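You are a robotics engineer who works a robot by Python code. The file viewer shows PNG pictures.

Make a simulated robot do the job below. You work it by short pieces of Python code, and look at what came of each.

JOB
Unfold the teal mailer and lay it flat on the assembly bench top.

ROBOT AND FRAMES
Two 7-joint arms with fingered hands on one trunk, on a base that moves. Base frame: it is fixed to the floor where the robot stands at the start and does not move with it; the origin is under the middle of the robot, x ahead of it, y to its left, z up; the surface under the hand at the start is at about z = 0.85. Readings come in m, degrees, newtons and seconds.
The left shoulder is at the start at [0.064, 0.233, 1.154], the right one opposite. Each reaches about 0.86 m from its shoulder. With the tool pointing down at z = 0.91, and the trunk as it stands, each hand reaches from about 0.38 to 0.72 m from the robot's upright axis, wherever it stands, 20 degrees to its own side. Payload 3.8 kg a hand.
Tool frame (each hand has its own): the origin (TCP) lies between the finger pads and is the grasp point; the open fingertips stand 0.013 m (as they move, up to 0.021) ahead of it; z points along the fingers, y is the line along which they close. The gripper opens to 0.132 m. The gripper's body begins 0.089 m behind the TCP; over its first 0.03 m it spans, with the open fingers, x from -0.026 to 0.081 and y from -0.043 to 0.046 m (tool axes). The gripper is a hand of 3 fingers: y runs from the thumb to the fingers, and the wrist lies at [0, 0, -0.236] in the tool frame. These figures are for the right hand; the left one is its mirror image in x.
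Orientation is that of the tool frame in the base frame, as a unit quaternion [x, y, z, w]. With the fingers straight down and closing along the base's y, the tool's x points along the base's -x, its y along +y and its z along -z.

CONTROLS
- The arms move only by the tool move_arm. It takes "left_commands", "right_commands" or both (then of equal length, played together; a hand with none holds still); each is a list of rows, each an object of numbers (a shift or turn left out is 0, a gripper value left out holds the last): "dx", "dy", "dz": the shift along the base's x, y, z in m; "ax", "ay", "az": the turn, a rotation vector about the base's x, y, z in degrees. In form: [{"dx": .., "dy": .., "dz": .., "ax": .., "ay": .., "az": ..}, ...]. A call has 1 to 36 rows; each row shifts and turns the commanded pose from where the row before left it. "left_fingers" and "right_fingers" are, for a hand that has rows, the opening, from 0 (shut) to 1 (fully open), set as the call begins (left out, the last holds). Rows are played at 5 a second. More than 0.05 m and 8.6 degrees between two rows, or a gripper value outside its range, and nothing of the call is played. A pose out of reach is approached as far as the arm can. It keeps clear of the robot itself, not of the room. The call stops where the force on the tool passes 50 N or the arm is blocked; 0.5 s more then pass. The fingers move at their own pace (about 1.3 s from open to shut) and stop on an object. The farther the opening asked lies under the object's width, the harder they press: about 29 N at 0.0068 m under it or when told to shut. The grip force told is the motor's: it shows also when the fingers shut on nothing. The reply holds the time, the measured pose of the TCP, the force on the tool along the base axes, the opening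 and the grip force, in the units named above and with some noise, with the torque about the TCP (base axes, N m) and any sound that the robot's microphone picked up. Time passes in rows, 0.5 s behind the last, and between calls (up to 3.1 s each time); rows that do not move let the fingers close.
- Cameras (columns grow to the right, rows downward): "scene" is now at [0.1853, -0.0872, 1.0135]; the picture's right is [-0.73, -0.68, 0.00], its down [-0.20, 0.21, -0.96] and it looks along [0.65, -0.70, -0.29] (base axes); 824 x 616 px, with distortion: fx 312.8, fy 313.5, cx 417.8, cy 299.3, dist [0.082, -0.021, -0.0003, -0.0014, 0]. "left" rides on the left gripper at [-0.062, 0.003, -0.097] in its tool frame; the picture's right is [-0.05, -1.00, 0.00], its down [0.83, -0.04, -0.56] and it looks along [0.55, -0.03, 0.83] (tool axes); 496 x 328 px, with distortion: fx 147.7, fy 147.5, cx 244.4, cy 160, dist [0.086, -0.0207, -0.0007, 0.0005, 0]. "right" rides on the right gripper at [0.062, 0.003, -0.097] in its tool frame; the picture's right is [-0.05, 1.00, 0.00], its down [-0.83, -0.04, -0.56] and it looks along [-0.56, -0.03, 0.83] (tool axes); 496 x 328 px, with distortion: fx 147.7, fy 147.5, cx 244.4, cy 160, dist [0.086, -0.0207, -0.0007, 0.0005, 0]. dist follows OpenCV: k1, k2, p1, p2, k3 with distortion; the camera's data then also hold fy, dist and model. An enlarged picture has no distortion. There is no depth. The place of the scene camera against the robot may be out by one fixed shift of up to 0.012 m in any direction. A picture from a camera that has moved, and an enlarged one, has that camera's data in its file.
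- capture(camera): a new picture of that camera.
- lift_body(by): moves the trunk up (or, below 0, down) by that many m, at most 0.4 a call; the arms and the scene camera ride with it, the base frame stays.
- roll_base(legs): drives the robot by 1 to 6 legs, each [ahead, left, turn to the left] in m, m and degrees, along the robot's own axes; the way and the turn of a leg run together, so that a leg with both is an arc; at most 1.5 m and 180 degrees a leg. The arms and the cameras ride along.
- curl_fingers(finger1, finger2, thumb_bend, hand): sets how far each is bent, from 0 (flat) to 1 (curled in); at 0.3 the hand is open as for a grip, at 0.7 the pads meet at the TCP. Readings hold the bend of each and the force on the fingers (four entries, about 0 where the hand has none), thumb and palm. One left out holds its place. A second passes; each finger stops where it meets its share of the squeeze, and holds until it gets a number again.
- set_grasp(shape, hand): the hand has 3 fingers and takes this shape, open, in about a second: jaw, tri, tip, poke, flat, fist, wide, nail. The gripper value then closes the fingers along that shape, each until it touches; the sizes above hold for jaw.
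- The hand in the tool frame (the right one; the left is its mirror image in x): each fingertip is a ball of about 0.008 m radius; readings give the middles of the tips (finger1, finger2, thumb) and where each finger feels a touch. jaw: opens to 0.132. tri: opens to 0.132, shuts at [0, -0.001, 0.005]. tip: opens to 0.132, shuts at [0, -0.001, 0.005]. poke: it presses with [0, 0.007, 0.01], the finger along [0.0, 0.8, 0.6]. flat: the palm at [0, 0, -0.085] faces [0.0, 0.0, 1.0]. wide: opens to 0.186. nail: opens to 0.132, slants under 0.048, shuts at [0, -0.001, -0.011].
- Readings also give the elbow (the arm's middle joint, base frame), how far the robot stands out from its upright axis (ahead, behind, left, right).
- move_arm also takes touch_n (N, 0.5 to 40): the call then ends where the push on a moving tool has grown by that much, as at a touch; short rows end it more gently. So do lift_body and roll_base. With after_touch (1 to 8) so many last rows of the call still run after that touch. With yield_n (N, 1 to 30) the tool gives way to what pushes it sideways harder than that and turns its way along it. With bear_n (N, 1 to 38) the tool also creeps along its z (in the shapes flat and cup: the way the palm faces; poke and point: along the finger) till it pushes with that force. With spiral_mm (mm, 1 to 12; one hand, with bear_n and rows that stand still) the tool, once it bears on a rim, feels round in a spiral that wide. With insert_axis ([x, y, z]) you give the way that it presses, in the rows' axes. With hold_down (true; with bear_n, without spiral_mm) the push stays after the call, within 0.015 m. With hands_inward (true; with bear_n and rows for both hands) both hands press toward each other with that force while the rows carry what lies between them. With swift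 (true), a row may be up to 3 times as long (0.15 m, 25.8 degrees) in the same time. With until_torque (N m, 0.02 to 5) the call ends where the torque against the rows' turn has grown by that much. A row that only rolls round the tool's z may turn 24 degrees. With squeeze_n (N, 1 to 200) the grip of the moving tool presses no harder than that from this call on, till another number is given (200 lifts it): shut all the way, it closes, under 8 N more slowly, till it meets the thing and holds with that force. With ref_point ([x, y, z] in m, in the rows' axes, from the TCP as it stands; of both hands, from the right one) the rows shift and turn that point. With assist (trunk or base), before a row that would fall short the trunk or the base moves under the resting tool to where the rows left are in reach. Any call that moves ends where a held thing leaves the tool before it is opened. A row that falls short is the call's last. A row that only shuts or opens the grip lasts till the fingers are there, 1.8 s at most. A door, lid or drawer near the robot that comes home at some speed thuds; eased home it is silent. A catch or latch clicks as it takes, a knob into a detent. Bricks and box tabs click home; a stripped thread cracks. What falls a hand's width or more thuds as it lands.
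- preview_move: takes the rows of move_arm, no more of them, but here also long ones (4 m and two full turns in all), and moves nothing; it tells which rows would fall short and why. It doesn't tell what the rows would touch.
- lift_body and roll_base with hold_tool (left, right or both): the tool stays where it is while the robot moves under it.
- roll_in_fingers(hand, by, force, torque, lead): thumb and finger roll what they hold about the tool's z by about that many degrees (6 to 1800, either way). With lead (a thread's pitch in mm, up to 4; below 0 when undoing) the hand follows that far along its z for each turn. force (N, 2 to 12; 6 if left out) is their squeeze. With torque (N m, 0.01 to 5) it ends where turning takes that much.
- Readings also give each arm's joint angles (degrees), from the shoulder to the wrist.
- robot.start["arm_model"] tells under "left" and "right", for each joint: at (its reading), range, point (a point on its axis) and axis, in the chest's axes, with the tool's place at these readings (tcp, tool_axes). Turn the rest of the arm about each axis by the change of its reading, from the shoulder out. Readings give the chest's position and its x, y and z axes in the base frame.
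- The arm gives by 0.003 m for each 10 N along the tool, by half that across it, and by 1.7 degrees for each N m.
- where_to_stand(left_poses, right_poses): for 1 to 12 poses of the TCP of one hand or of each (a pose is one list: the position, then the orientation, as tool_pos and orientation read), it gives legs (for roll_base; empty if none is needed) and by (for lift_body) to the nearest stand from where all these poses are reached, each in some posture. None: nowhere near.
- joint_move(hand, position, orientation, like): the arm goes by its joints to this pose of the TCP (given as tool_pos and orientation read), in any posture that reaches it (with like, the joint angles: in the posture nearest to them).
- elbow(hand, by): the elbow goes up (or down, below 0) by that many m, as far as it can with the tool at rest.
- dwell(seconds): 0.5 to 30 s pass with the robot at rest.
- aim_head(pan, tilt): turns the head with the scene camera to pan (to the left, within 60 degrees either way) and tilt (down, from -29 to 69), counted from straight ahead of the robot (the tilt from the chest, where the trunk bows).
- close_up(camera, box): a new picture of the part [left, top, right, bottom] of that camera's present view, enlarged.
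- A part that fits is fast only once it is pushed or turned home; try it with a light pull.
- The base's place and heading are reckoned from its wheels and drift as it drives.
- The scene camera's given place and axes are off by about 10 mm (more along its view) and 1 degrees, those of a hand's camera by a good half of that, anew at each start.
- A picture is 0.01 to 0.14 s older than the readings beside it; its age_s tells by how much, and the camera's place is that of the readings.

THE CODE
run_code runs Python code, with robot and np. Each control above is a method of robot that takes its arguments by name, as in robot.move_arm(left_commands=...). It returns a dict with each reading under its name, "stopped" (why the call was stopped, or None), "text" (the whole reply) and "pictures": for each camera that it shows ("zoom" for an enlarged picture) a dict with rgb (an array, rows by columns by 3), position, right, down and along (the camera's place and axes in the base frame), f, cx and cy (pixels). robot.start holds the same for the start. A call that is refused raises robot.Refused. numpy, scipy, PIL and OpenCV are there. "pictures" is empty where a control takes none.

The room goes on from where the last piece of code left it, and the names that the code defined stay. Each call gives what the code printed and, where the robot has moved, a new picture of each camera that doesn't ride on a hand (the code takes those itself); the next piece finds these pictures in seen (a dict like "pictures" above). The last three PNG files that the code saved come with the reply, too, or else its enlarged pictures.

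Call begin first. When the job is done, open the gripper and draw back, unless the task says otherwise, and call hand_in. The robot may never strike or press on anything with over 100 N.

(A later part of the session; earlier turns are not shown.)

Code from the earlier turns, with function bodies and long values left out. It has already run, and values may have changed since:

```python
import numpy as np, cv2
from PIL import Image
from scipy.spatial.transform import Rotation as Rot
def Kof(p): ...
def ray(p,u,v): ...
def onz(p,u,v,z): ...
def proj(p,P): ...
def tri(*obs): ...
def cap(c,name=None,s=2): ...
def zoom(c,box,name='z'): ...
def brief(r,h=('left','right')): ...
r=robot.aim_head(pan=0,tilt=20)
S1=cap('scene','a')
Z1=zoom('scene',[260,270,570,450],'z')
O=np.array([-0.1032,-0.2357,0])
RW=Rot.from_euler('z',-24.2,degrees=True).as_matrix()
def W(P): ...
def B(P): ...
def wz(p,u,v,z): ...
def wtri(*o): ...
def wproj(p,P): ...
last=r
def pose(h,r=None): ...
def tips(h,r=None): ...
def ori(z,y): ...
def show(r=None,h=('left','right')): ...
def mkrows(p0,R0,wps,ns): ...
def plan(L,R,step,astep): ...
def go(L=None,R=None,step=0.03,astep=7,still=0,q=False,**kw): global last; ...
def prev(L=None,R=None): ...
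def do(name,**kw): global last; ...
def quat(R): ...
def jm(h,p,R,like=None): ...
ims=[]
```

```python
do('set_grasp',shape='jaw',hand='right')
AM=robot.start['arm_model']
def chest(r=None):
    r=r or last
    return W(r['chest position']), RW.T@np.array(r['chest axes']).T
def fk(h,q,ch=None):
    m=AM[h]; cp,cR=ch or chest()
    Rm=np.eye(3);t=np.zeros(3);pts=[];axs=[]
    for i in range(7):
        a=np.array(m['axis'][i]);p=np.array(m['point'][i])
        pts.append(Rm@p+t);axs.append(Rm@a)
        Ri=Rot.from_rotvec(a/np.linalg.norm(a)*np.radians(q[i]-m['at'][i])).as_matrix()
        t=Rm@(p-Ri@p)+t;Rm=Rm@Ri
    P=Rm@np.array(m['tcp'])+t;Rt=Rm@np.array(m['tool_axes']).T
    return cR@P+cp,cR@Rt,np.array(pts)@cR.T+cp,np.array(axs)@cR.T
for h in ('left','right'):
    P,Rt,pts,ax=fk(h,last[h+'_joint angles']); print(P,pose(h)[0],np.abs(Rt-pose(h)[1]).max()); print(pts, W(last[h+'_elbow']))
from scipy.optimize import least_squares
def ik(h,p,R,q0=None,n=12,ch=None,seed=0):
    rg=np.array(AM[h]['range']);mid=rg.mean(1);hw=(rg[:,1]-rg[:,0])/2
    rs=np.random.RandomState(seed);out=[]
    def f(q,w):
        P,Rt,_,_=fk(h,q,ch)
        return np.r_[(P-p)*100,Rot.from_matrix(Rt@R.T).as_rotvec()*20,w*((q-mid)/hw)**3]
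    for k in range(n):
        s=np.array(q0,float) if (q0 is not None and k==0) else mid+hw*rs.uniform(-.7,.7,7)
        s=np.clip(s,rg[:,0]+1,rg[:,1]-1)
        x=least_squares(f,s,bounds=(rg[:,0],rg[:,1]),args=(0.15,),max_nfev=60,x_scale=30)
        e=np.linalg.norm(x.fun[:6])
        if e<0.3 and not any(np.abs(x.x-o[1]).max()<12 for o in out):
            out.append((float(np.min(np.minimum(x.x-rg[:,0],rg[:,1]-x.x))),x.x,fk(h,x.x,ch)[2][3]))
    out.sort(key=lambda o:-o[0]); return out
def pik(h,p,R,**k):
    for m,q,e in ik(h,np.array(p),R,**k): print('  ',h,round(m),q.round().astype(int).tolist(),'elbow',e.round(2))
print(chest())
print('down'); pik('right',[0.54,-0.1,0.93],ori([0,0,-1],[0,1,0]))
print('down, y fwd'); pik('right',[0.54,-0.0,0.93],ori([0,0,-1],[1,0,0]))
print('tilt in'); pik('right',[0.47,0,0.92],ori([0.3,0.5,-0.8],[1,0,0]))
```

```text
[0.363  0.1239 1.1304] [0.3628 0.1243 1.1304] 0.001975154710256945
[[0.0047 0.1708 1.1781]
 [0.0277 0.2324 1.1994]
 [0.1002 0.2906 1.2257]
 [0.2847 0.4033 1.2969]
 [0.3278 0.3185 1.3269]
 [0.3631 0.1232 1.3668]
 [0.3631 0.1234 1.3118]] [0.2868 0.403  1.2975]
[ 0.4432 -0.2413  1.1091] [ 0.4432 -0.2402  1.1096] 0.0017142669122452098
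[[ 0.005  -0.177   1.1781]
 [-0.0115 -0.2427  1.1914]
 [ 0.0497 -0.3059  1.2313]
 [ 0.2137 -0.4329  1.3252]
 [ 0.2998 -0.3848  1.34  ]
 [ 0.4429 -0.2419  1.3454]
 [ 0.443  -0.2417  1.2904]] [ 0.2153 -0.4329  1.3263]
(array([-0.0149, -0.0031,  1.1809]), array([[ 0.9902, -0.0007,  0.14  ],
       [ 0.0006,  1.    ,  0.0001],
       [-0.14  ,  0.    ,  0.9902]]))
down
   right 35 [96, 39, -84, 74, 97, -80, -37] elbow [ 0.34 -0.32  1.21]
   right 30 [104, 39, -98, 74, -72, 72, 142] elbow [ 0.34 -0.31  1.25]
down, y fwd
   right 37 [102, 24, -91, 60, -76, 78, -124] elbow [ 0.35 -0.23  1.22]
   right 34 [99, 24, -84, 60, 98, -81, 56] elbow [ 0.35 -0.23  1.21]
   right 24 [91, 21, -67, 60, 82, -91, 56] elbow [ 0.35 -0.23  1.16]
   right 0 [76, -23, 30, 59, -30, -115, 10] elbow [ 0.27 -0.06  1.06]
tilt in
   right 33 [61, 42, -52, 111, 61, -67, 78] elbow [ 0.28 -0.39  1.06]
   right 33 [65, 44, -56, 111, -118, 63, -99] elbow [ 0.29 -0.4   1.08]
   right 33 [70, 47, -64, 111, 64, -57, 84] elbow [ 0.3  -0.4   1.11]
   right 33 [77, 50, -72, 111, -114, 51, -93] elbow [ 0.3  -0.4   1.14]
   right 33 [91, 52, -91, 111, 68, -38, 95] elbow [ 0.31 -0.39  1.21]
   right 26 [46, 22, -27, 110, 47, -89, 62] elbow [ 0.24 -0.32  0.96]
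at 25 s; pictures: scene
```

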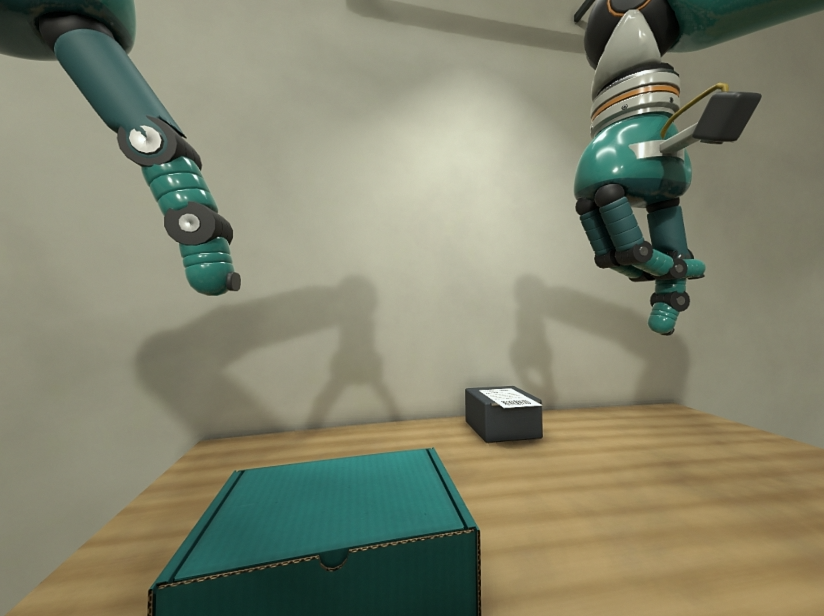

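```python
print(last['right_fingertips'],last['right_bend'],last['right_finger forces'])
do('dwell',seconds=1.5)
print(last['right_fingertips'],last['right_bend'],last['right_finger forces'])
```

```text
[[0.0121, -0.0453, -0.0315], [-0.0118, -0.0449, -0.0321], [-0.0001, -0.0282, 0.0132]] [0.98, 0.98, 0.31] [0.0, 0.0, 0.1, 0.1, 0.0, 0.1]
[[0.0117, -0.0438, -0.0288], [-0.0115, -0.0448, -0.027], [-0.0003, -0.0257, 0.0137]] [0.97, 0.96, 0.32] [0.0, 0.1, 0.0, 0.1, 0.0, 0.1]
at 29 s; pictures: scene
```

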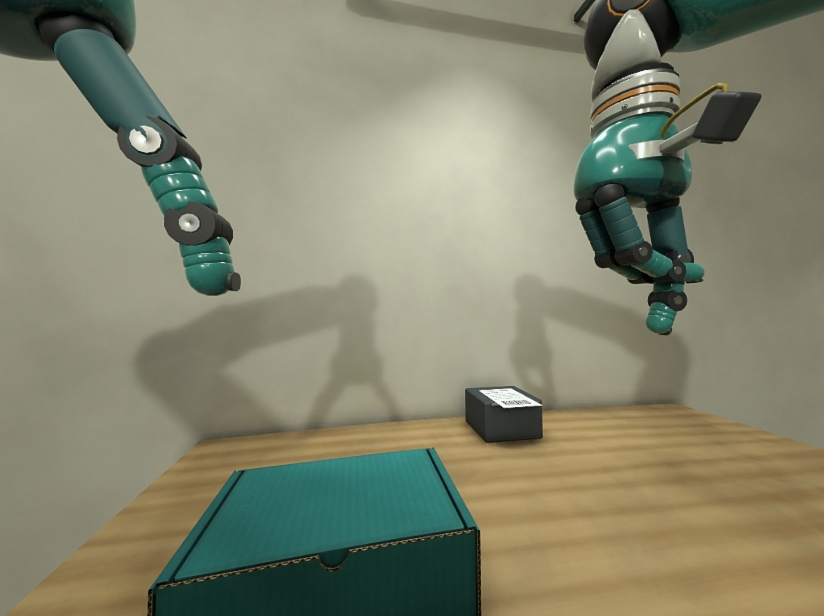

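```python
def fs(h='right'): print(last['stopped'],last[h+'_shape'],last[h+'_fingertips'],last[h+'_bend'],last[h+'_finger forces'],last[h+'_grip_force'])
do('curl_fingers',hand='right',finger1=1.0,finger2=1.0,thumb_bend=0.1);fs()
do('dwell',seconds=1);fs()
```

```text
None fingers [[0.0121, -0.04, -0.0347], [-0.0117, -0.0403, -0.0341], [-0.0005, -0.0282, 0.0157]] [0.99, 0.99, 0.3] [0.1, 0.0, 0.1, 0.0, 0.1, 0.0] 0.0
None fingers [[0.0125, -0.0376, -0.0353], [-0.0118, -0.0387, -0.0338], [0.0, -0.0239, 0.0139]] [0.99, 0.98, 0.3] [0.0, 0.0, 0.0, 0.0, 0.0, 0.0] 0.0
at 33 s; pictures: scene
```

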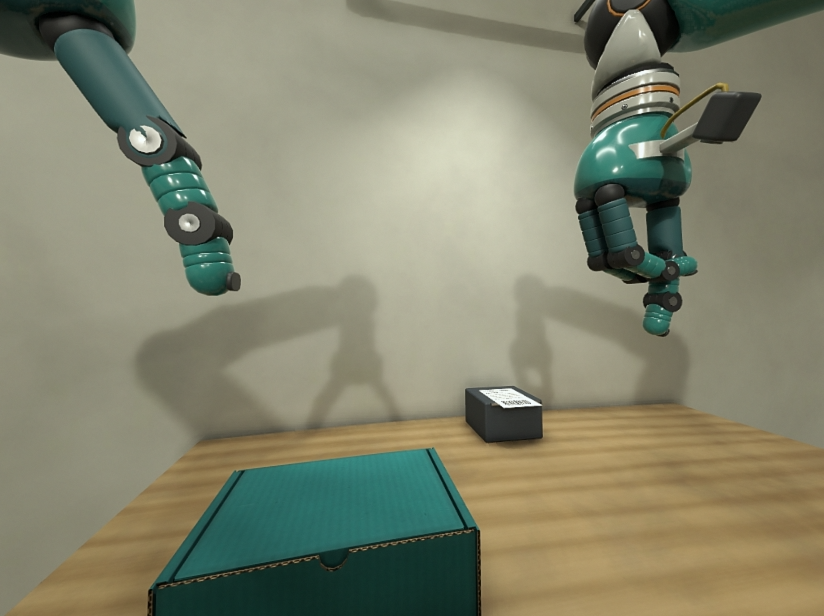

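```python
zoom('scene',[550,180,750,350],'z')
cap('right','b')
print(last['text'])
```

```text
clock: 32.9
left_tool_pos: [0.2787, -0.2711, 1.1304]
left_orientation: [0.209, 0.978, 0.001, 0.001]
left_wrist_force: [-0.8, 0.8, 0.0]
left_mean force: [0.11, 0.13, 0.0]
left_moment: [0.01, 0.05, -0.02]
left_grip_width: 0.132
left_grip_force: 0.1
left_shape: jaw
left_bend: [0.3, 0.3, 0.3]
left_finger forces: [0.0, 0.0, 0.1, 0.0, 0.0, 0.1]
left_fingertips: [[-0.012, 0.0746, 0.005], [0.0127, 0.0746, 0.0058], [0.0003, -0.0755, 0.0031]]
left_joint angles: [104.3, 60.5, -61.1, 113.4, -67.1, 101.5, -10.2]
left_elbow: [0.3236, 0.0143, 1.2975]
right_tool_pos: [0.2026, -0.6365, 1.1096]
right_orientation: [0.209, 0.978, 0.0, 0.001]
right_wrist_force: [-0.6, 0.5, 0.3]
right_mean force: [0.15, -0.1, -0.09]
right_moment: [-0.03, 0.0, -0.03]
right_grip_width: 0.0371
right_grip_force: 0.0
right_shape: fingers
right_bend: [0.99, 0.98, 0.3]
right_finger forces: [0.0, 0.0, 0.0, 0.0, 0.0, 0.0]
right_fingertips: [[0.0125, -0.0376, -0.0353], [-0.0118, -0.0387, -0.0338], [0.0, -0.0239, 0.0139]]
right_joint angles: [-63.7, 146.6, 89.2, 90.2, -65.6, 91.4, 135.0]
right_elbow: [-0.0843, -0.7188, 1.3263]
trunk travel left (down, up): [-0.478, 0.004]
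robot x, y, heading: [-0.1034, -0.2356, -24.2]
stands out: [0.495, 0.28, 0.471, 0.506]
chest position: [-0.1181, -0.2324, 1.1809]
chest axes: [[0.9034, -0.4053, -0.14], [0.4093, 0.9124, 0.0], [0.1277, -0.0573, 0.9902]]
head pan, tilt: [-10.1, -0.1]
at 33 s; pictures: z.png, b.png
```

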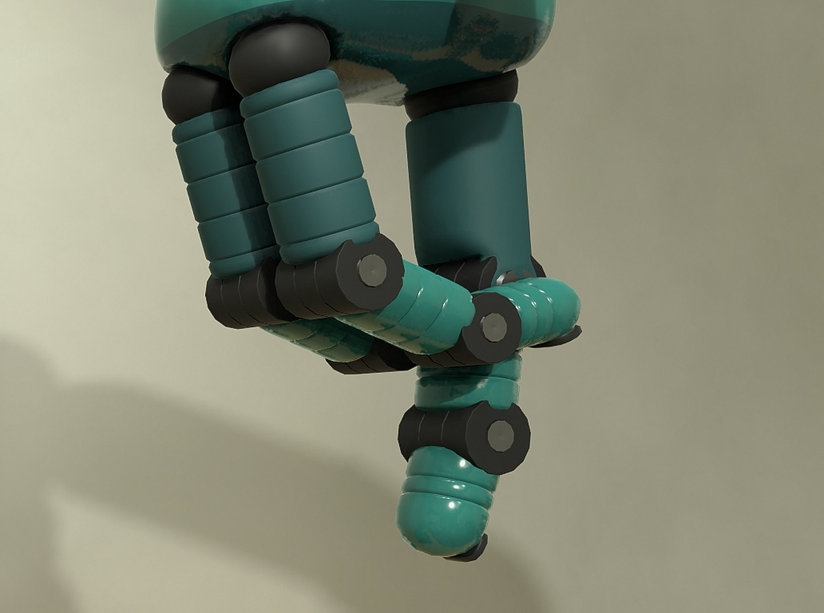

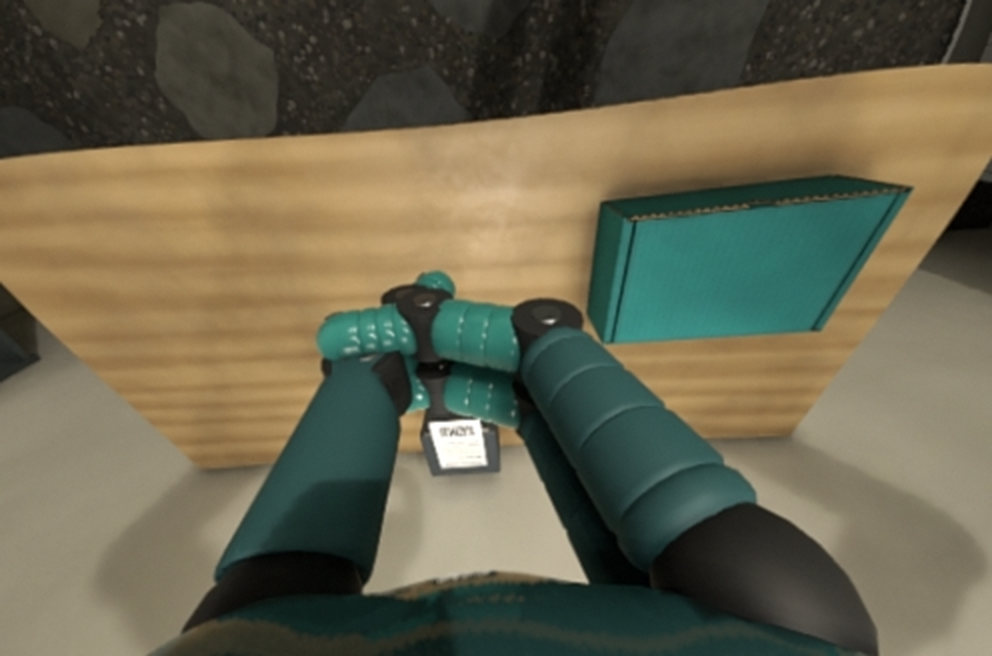

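```python
do('curl_fingers',hand='right',finger1=0.3,thumb_bend=0.0);fs()
do('dwell',seconds=1);fs()
do('curl_fingers',hand='right',finger1=0.0,finger2=0.0,thumb_bend=0.0);fs()
do('dwell',seconds=1);fs()
```

```text
None fingers [[0.0126, -0.0382, -0.0329], [-0.0123, -0.0365, -0.0335], [0.0001, -0.0194, 0.0129]] [0.98, 0.98, 0.31] [0.0, 0.0, 0.0, 0.1, 0.0, 0.0] 0.1
None fingers [[0.0126, -0.0382, -0.0329], [-0.0124, -0.0372, -0.0352], [0.0001, -0.0194, 0.0129]] [0.98, 0.98, 0.31] [0.0, 0.0, 0.0, 0.0, 0.0, 0.0] 0.0
None fingers [[0.0117, -0.0419, -0.034], [-0.0121, -0.0425, -0.0351], [0.0, -0.0257, 0.0133]] [0.99, 0.99, 0.31] [0.0, 0.0, 0.1, 0.0, 0.0, 0.0] 0.0
None fingers [[0.0124, -0.0454, -0.0336], [-0.012, -0.0451, -0.0346], [-0.0004, -0.0297, 0.0127]] [1.0, 1.0, 0.31] [0.1, 0.0, 0.0, 0.0, 0.0, 0.0] 0.1
at 37 s; pictures: scene
```

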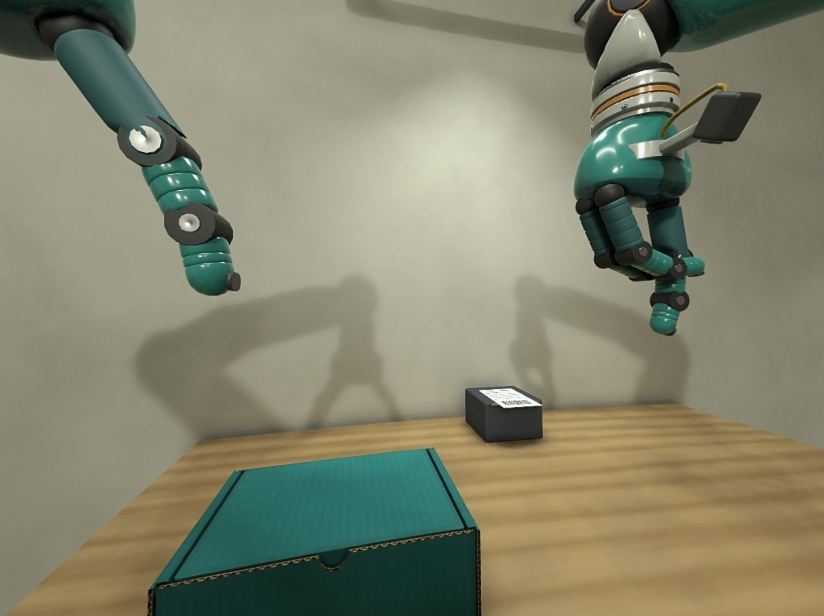

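```python
do('set_grasp',hand='right',shape='fist');fs()
do('dwell',seconds=2);fs()
```

```text
None fist [[0.0122, -0.0357, -0.0748], [-0.0128, -0.0354, -0.0766], [0.0006, 0.0131, -0.0073]] [1.0, 1.0, 0.95] [0.0, 0.0, 0.0, 0.1, 0.1, 0.0] 0.0
None fist [[0.0115, -0.0349, -0.0762], [-0.0112, -0.0351, -0.0768], [0.0008, 0.0116, -0.0088]] [1.0, 1.0, 0.95] [0.0, 0.1, 0.0, 0.0, 0.2, 0.0] 0.0
at 41 s; pictures: scene
```

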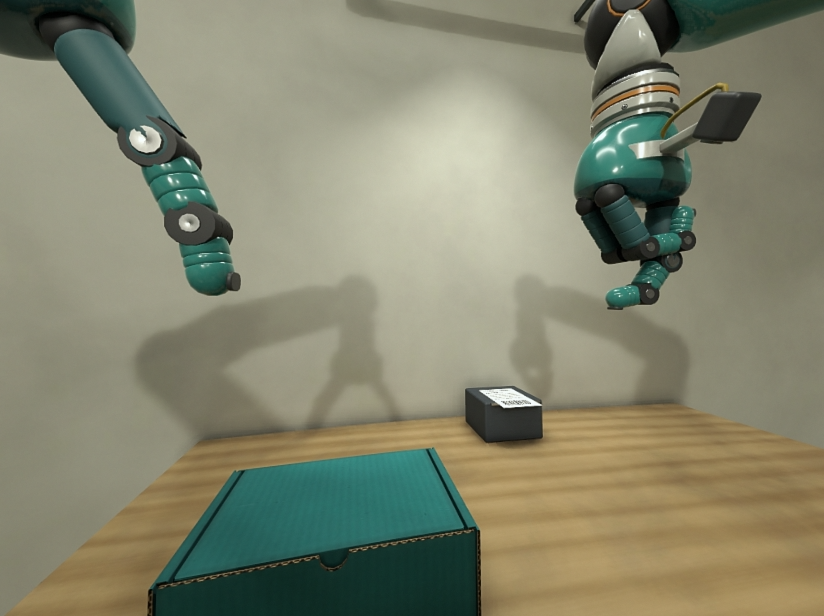

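```python
do('curl_fingers',hand='right',thumb_bend=0.0);fs()
do('dwell',seconds=1.5);fs()
```

```text
None fingers [[0.0112, -0.0345, -0.0833], [-0.012, -0.0358, -0.0831], [-0.0001, -0.0388, 0.0122]] [1.0, 1.0, 0.28] [0.1, 0.0, 0.1, 0.1, 0.0, 0.1] 0.0
None fingers [[0.012, -0.0362, -0.089], [-0.012, -0.0371, -0.09], [0.0, -0.094, -0.0079]] [1.0, 1.0, 0.01] [0.0, 0.1, 0.0, 0.0, 0.0, 0.1] 0.0
at 43 s; pictures: scene
```

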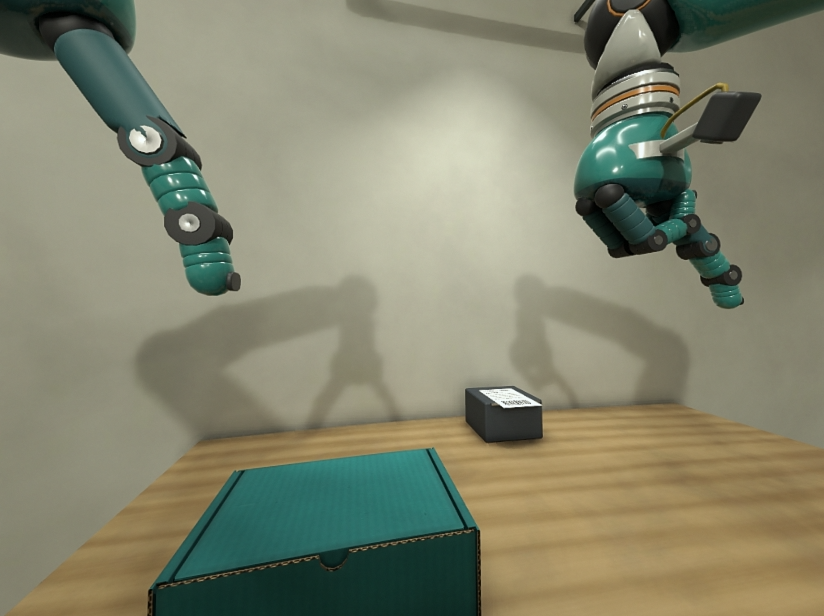

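```python
do('curl_fingers',hand='right',finger1=0.3,finger2=0.3);fs()
do('dwell',seconds=2);fs()
```

```text
None fingers [[0.0115, -0.0422, -0.0847], [-0.0123, -0.0426, -0.0828], [-0.0008, -0.0908, -0.0064]] [1.0, 1.0, 0.07] [0.0, 0.1, 0.0, 0.0, 0.1, 0.1] 0.1
None fingers [[0.0115, -0.0422, -0.0847], [-0.0123, -0.0426, -0.0828], [-0.0008, -0.0908, -0.0064]] [1.0, 1.0, 0.07] [0.0, 0.0, 0.0, 0.1, 0.0, 0.1] 0.1
at 47 s; pictures: scene
```

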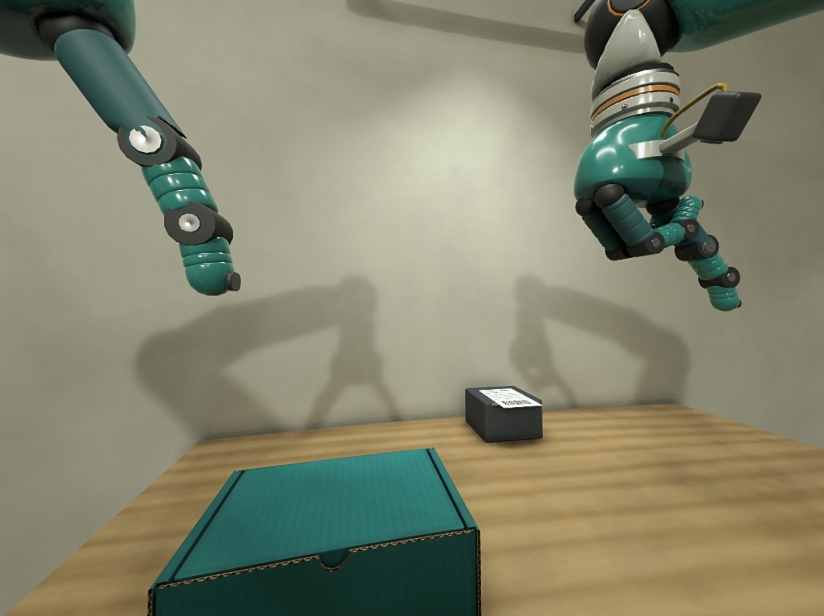

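```python
zoom('scene',[560,165,760,320],'z')
cap('right','b')
```

```text
at 47 s; pictures: z.png, b.png
```

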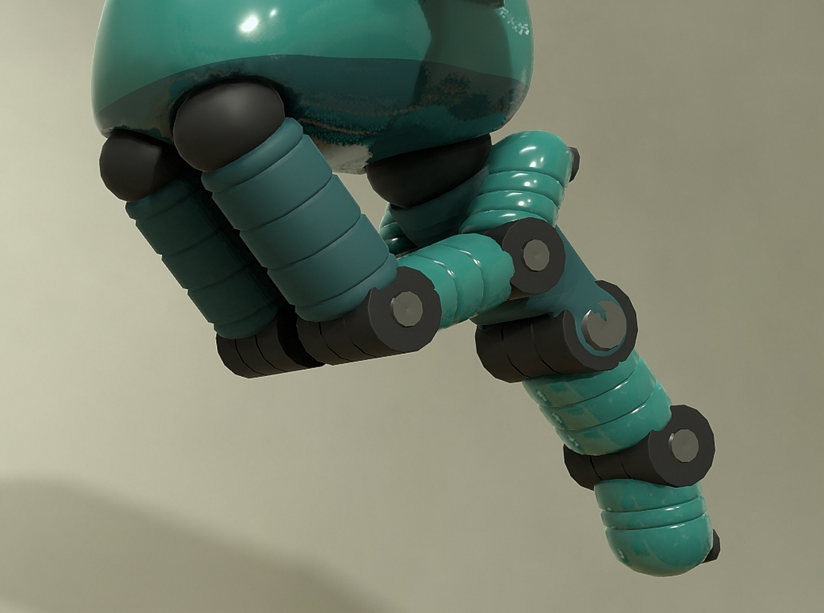

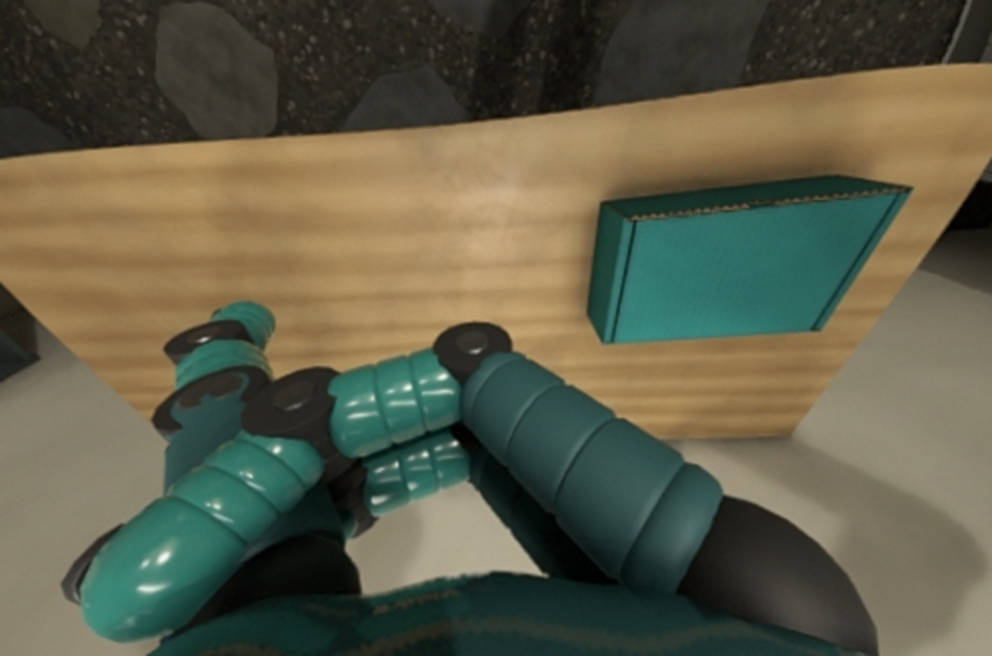

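```python
do('set_grasp',hand='right',shape='wide');fs()
do('dwell',seconds=2);fs()
```

```text
None wide [[0.0119, -0.0453, -0.0788], [-0.0117, -0.0457, -0.0782], [0.0001, -0.0836, -0.0024]] [1.0, 1.0, 0.15] [0.1, 0.0, 0.0, 0.0, 0.1, 0.0] 0.1
None wide [[0.0119, -0.0453, -0.0788], [-0.0117, -0.0457, -0.0782], [0.0001, -0.0836, -0.0024]] [1.0, 1.0, 0.15] [0.0, 0.0, 0.0, 0.0, 0.0, 0.1] 0.1
at 50 s; pictures: scene
```

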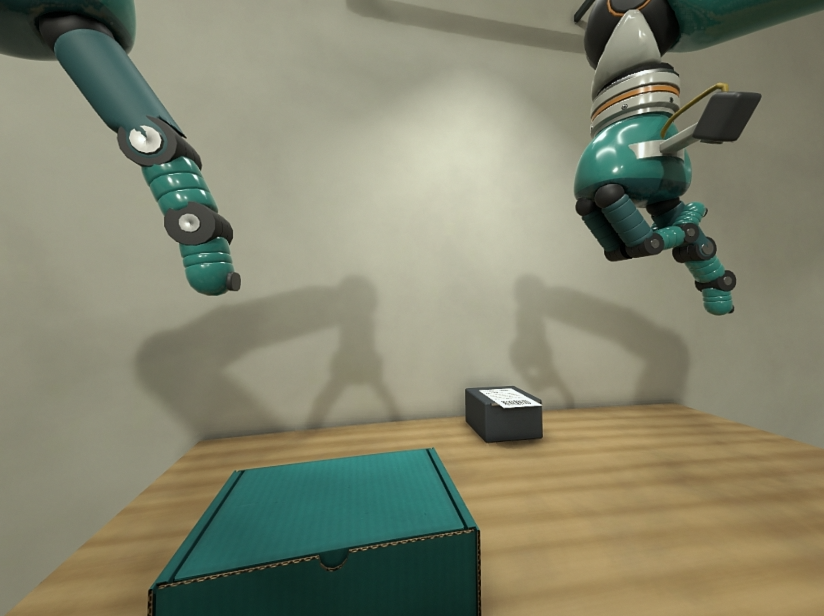

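```python
do('set_grasp',hand='right',shape='fist');fs()
do('dwell',seconds=1.5);fs()
do('curl_fingers',hand='right',finger1=0.2,finger2=0.2,thumb_bend=1.0);fs()
do('dwell',seconds=2);fs()
```

```text
None fist [[0.0113, -0.0352, -0.0737], [-0.0118, -0.0363, -0.0737], [0.0002, 0.0081, -0.0037]] [1.0, 1.0, 0.89] [0.1, 0.0, 0.0, 0.1, 0.0, 0.0] 0.0
None fist [[0.0117, -0.0347, -0.0751], [-0.0121, -0.035, -0.0756], [-0.0002, 0.007, -0.006]] [1.0, 1.0, 0.89] [0.0, 0.1, 0.0, 0.0, 0.0, 0.1] 0.0
None fingers [[0.0111, -0.0405, -0.0636], [-0.0117, -0.0409, -0.0639], [0.0006, 0.0215, -0.0217]] [1.0, 1.0, 1.0] [0.1, 0.0, 0.1, 0.1, 0.0, 0.0] 0.1
None fingers [[0.012, -0.0435, -0.0627], [-0.0122, -0.0435, -0.0628], [0.0007, 0.0234, -0.035]] [1.0, 1.0, 1.0] [0.0, 0.1, 0.1, 0.1, 0.0, 0.0] 0.1
at 58 s; pictures: scene
```

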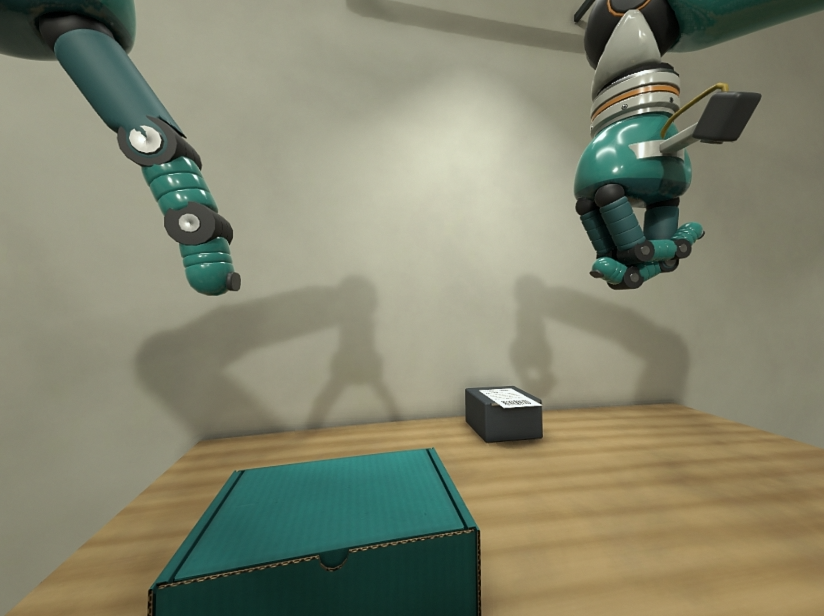

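```python
do('set_grasp',hand='right',shape='flat');fs()
for i in range(3):
    do('dwell',seconds=2);fs()
```

```text
None flat [[0.0124, -0.0276, -0.0026], [-0.0122, -0.0237, 0.0005], [-0.0004, 0.0247, 0.0008]] [0.83, 0.8, 0.21] [0.0, 0.1, 0.1, 0.0, 0.1, 0.0] 0.1
None flat [[0.0116, -0.0234, 0.0008], [-0.0123, -0.0253, -0.0019], [-0.0004, 0.0247, 0.0008]] [0.81, 0.81, 0.19] [0.0, 0.1, 0.0, 0.1, 0.0, 0.0] 0.1
None flat [[0.0118, -0.025, -0.0002], [-0.0122, -0.0236, 0.0008], [-0.0004, 0.0247, 0.0008]] [0.81, 0.81, 0.19] [0.1, 0.1, 0.0, 0.1, 0.1, 0.1] 0.1
None flat [[0.0118, -0.025, -0.0002], [-0.0123, -0.0226, 0.0016], [-0.0004, 0.0247, 0.0008]] [0.81, 0.79, 0.19] [0.0, 0.0, 0.1, 0.1, 0.1, 0.1] 0.1
at 65 s; pictures: scene
```

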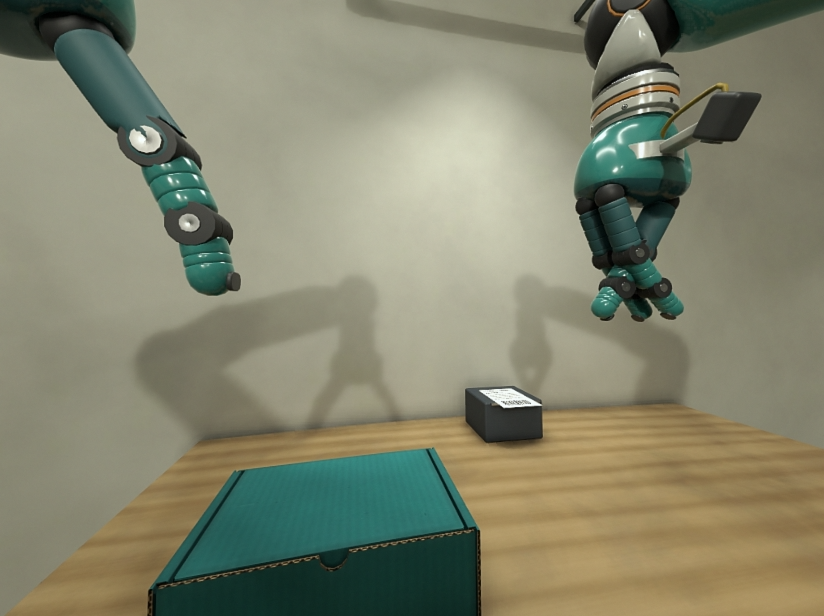

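```python
zoom('scene',[550,180,750,335],'z')
do('set_grasp',hand='right',shape='wide');fs()
for i in range(2):
    do('dwell',seconds=1.5);fs()
```

```text
None wide [[0.0117, -0.0157, 0.0029], [-0.0112, -0.0152, 0.0042], [0.0, 0.0289, -0.0066]] [0.78, 0.77, 0.31] [0.1, 0.0, 0.0, 0.0, 0.1, 0.0] 0.0
None wide [[0.0117, -0.0157, 0.0029], [-0.012, -0.0142, 0.0036], [0.0001, 0.0297, -0.0068]] [0.78, 0.78, 0.32] [0.0, 0.1, 0.0, 0.1, 0.1, 0.1] 0.0
None wide [[0.0122, -0.014, 0.0031], [-0.0122, -0.0142, 0.0038], [0.0001, 0.0297, -0.0068]] [0.77, 0.77, 0.32] [0.1, 0.0, 0.0, 0.0, 0.1, 0.1] 0.0
at 69 s; pictures: scene, z.png
```

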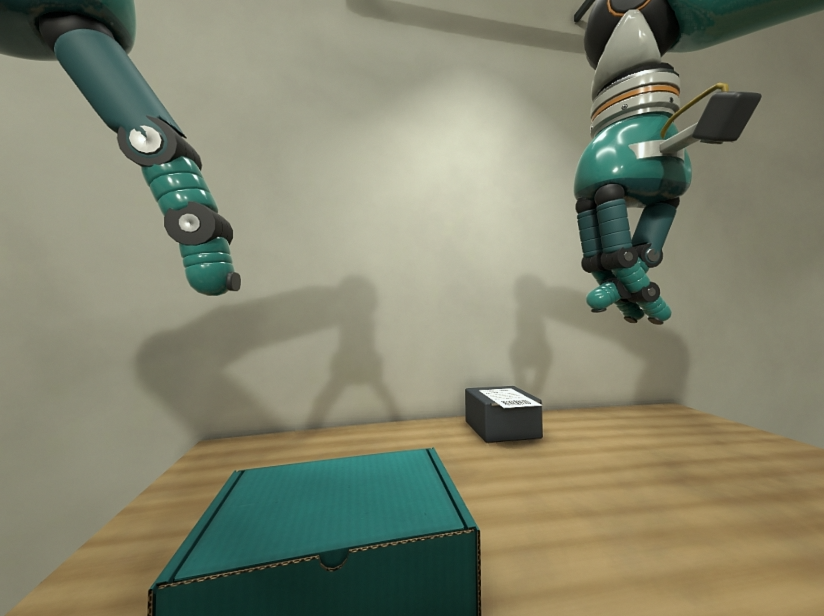

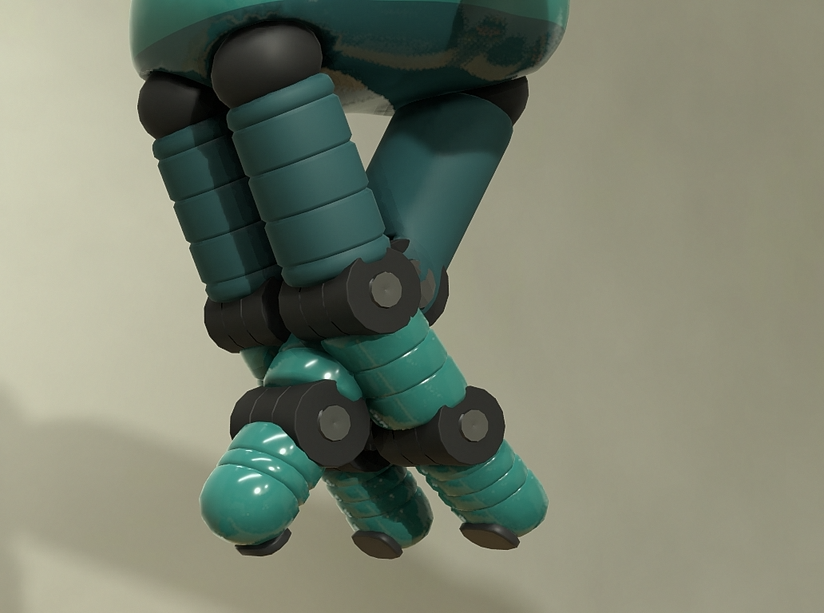

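```python
def free():
    t=np.array(last['right_fingertips']); return (t[0,1]>t[2,1]+0.02, t[1,1]>t[2,1]+0.02)
seq=[('curl',0,0.85,0),('curl',0.85,0,0),('shape','nail'),('shape','flat'),('shape','nail'),('shape','jaw'),('curl',0,0,0.5),('shape','flat'),('shape','tip')]
for s in seq:
    if s[0]=='curl': do('curl_fingers',hand='right',finger1=s[1],finger2=s[2],thumb_bend=s[3])
    else: do('set_grasp',hand='right',shape=s[1])
    do('dwell',seconds=1); print(s,end=' ');fs()
    if any(free()): break
```

```text
('curl', 0, 0.85, 0) None fingers [[0.0119, -0.0165, 0.0024], [-0.0121, -0.0261, -0.0227], [-0.0006, 0.0266, -0.0051]] [0.78, 0.91, 0.33] [0.1, 0.0, 0.1, 0.0, 0.0, 0.1] 0.1
('curl', 0.85, 0, 0) None fingers [[0.0122, -0.0255, -0.0229], [-0.0119, -0.0225, -0.0042], [-0.0002, 0.0271, -0.0052]] [0.91, 0.82, 0.33] [0.0, 0.0, 0.0, 0.0, 0.0, 0.0] 0.1
('shape', 'nail') None nail [[0.012, 0.0739, 0.0053], [-0.0115, 0.0727, 0.0057], [-0.0009, -0.0754, 0.0035]] [0.3, 0.3, 0.3] [0.0, 0.0, 0.0, 0.1, 0.0, 0.0] 0.1
at 78 s; pictures: scene
```

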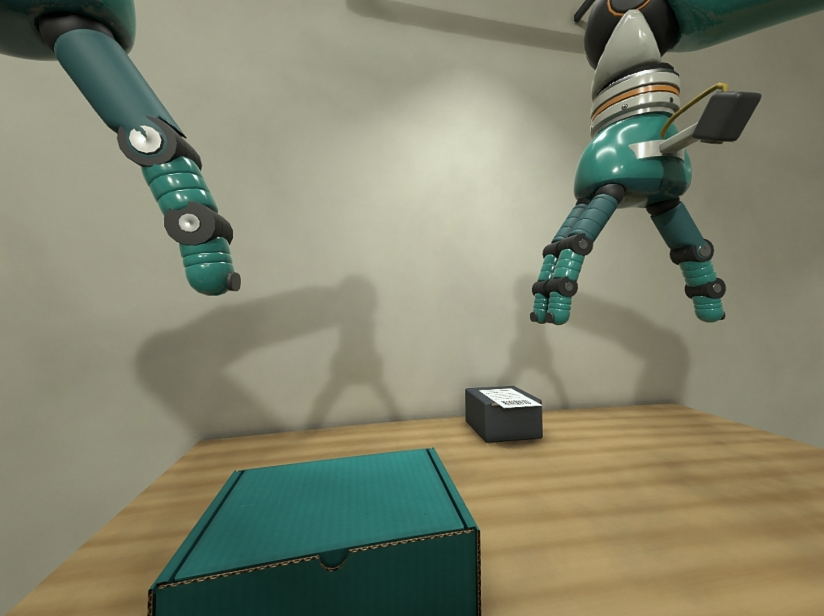

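```python
do('set_grasp',hand='right',shape='jaw');fs()
RL=ori([0,-0.87,-0.5],[1,0,0])
print('left hold'); pik('left',[0.54,0.085,0.895],RL,n=16)
print('left pre'); pik('left',[0.54,0.2,0.98],RL,n=16)
for zz_,yy in (([0.57,0,-0.82],[1,0,0]),([0.45,0.3,-0.82],[1,0,0]),([0.3,0.4,-0.85],[1,0,0])):
    RR=ori(zz_,yy); print('right',zz_); pik('right',np.array([0.465,0,0.918])+RR@np.array([0,0.075,-0.004]),RR,n=16)
```

```text
None jaw [[0.012, 0.0739, 0.0053], [-0.0115, 0.0727, 0.0057], [-0.0009, -0.0754, 0.0035]] [0.3, 0.3, 0.3] [0.0, 0.0, 0.1, 0.0, 0.1, 0.0] 0.0
left hold
   left 40 [50, 36, -27, 68, 105, -75, 15] elbow [0.25 0.38 1.01]
   left 29 [47, 25, -9, 67, 88, -86, 17] elbow [0.25 0.34 0.97]
   left 20 [91, 50, -116, 68, 13, 51, 152] elbow [0.32 0.38 1.19]
   left 8 [50, 36, -27, 68, -75, 75, -164] elbow [0.25 0.38 1.  ]
left pre
   left 30 [53, 51, -25, 67, 117, -85, 14] elbow [0.24 0.44 1.06]
   left 23 [51, 44, -12, 66, 106, -92, 17] elbow [0.25 0.42 1.04]
   left 13 [94, 64, -113, 67, 5, 65, 159] elbow [0.28 0.44 1.23]
   left 7 [53, 49, -22, 66, -65, 86, -165] elbow [0.25 0.44 1.06]
   left 6 [104, 59, -134, 67, -158, -68, -31] elbow [0.29 0.41 1.26]
   left 2 [106, 13, 140, 67, -74, -113, -53] elbow [0.35 0.21 1.22]
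right [0.57, 0, -0.82]
   right 42 [109, 34, -98, 102, -117, 68, -79] elbow [ 0.34 -0.27  1.27]
   right 32 [123, 30, -115, 102, 71, -54, 108] elbow [ 0.32 -0.23  1.34]
   right 31 [93, 34, -78, 102, 53, -84, 91] elbow [ 0.35 -0.29  1.19]
   right 22 [83, 30, -66, 102, 45, -93, 84] elbow [ 0.34 -0.29  1.13]
   right 14 [73, 24, -54, 102, 35, -101, 74] elbow [ 0.33 -0.28  1.08]
   right 7 [64, 15, -41, 101, 22, -108, 61] elbow [ 0.3  -0.25  1.02]
   right 0 [49, -13, -16, 101, 164, 109, -155] elbow [ 0.22 -0.13  0.95]
right [0.45, 0.3, -0.82]
   right 40 [72, 39, -56, 104, 54, -75, 80] elbow [ 0.31 -0.36  1.1 ]
   right 39 [75, 42, -61, 105, -124, 72, -98] elbow [ 0.32 -0.36  1.12]
   right 39 [84, 45, -72, 105, 60, -64, 88] elbow [ 0.32 -0.37  1.17]
   right 39 [105, 47, -99, 105, 67, -45, 99] elbow [ 0.33 -0.34  1.27]
   right 39 [91, 47, -81, 105, -117, 58, -88] elbow [ 0.33 -0.36  1.2 ]
   right 19 [55, 20, -29, 104, 35, -96, 60] elbow [ 0.28 -0.29  0.99]
right [0.3, 0.4, -0.85]
   right 48 [81, 45, -69, 96, 75, -60, 74] elbow [ 0.32 -0.37  1.15]
   right 48 [80, 45, -67, 96, -106, 60, -107] elbow [ 0.32 -0.37  1.15]
   right 48 [90, 47, -81, 96, -99, 51, -104] elbow [ 0.33 -0.37  1.2 ]
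   right 45 [72, 40, -55, 96, -112, 70, -110] elbow [ 0.31 -0.36  1.1 ]
   right 45 [72, 40, -54, 96, 68, -70, 70] elbow [ 0.31 -0.36  1.1 ]
   right 25 [58, 23, -29, 95, 50, -90, 58] elbow [ 0.29 -0.31  1.01]
   right 0 [133, 27, -147, 95, 29, 10, 168] elbow [ 0.3  -0.21  1.37]
at 78 s; pictures: scene
```

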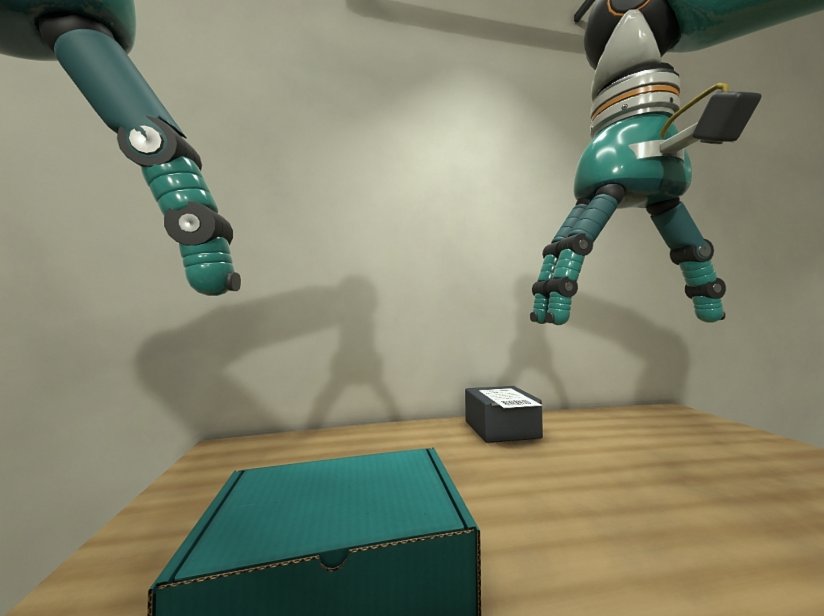

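```python
RR=ori([0.42,0.28,-0.86],[1,0,0])
try: jm('right',[0.52,-0.16,1.05],RR,like=[80,50,-62,100,68,-65,80])
except robot.Refused as e: print(e)
try: jm('left',[0.52,0.22,1.03],RL,like=[55,50,-28,70,110,-80,14])
except robot.Refused as e: print(e)
do('aim_head',pan=0,tilt=20)
```

```text
t=83.7 stop=None
 right: p=[ 0.5199 -0.1607  1.0491] z=[ 0.42  0.28 -0.86] y=[ 0.91 -0.13  0.4 ] F=[0.2 0.6 0. ] w=0.1312 ff=[0.1, 0.0, 0.0, 0.0, 0.1, 0.0] q=[74, 65, -47, 111, 78, -77, 66]
t=89.1 stop=None
 left: p=[0.5193 0.2199 1.0307] z=[ 0.   -0.87 -0.5 ] y=[ 1.  0. -0.] F=[ 0.6 -0.8 -0.2] w=0.132 ff=[0.0, 0.0, 0.0, 0.1, 0.0, 0.1] q=[52, 55, -20, 73, 120, -88, 20]
at 90 s; pictures: scene
```

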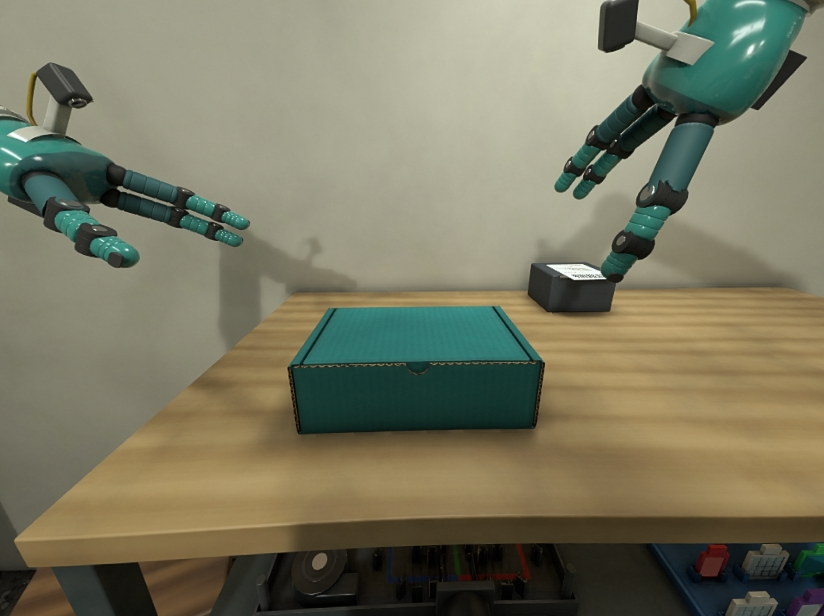

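```python
def mark(p,pts,name,s=1,rad=None):
    im=np.ascontiguousarray(p['rgb']).copy()
    if s!=1: im=cv2.resize(im,None,fx=s,fy=s,interpolation=cv2.INTER_CUBIC)
    for P in pts:
        d=(B(P)-p['position'])@p['along']
        if d<0.02: continue
        c=(wproj(p,P)[0]+0.5)*s-0.5
        if np.abs(c).max()>5000: continue
        cv2.drawMarker(im,(int(round(c[0])),int(round(c[1]))),(255,0,0),cv2.MARKER_CROSS,9,1)
        if rad: cv2.circle(im,(int(round(c[0])),int(round(c[1]))),int(rad/d*p['f']*s),(255,255,0),1)
    Image.fromarray(im).save(name+'.png')
S2=robot.capture(camera='scene')['pictures']['scene']
mark(S2,list(tips('left'))+list(tips('right')),'a',s=2,rad=0.008)
R2=cap('right','b',s=3); L2=cap('left','c',s=3)
print(tips('left'),tips('right'))
```

```text
[[0.5941 0.2092 1.0383]
 [0.5941 0.2208 1.0165]
 [0.444  0.2172 1.0288]] [[ 0.5894 -0.1576  1.0784]
 [ 0.5893 -0.1805  1.0706]
 [ 0.4533 -0.1505  1.016 ]]
at 90 s; pictures: a.png, b.png, c.png
```

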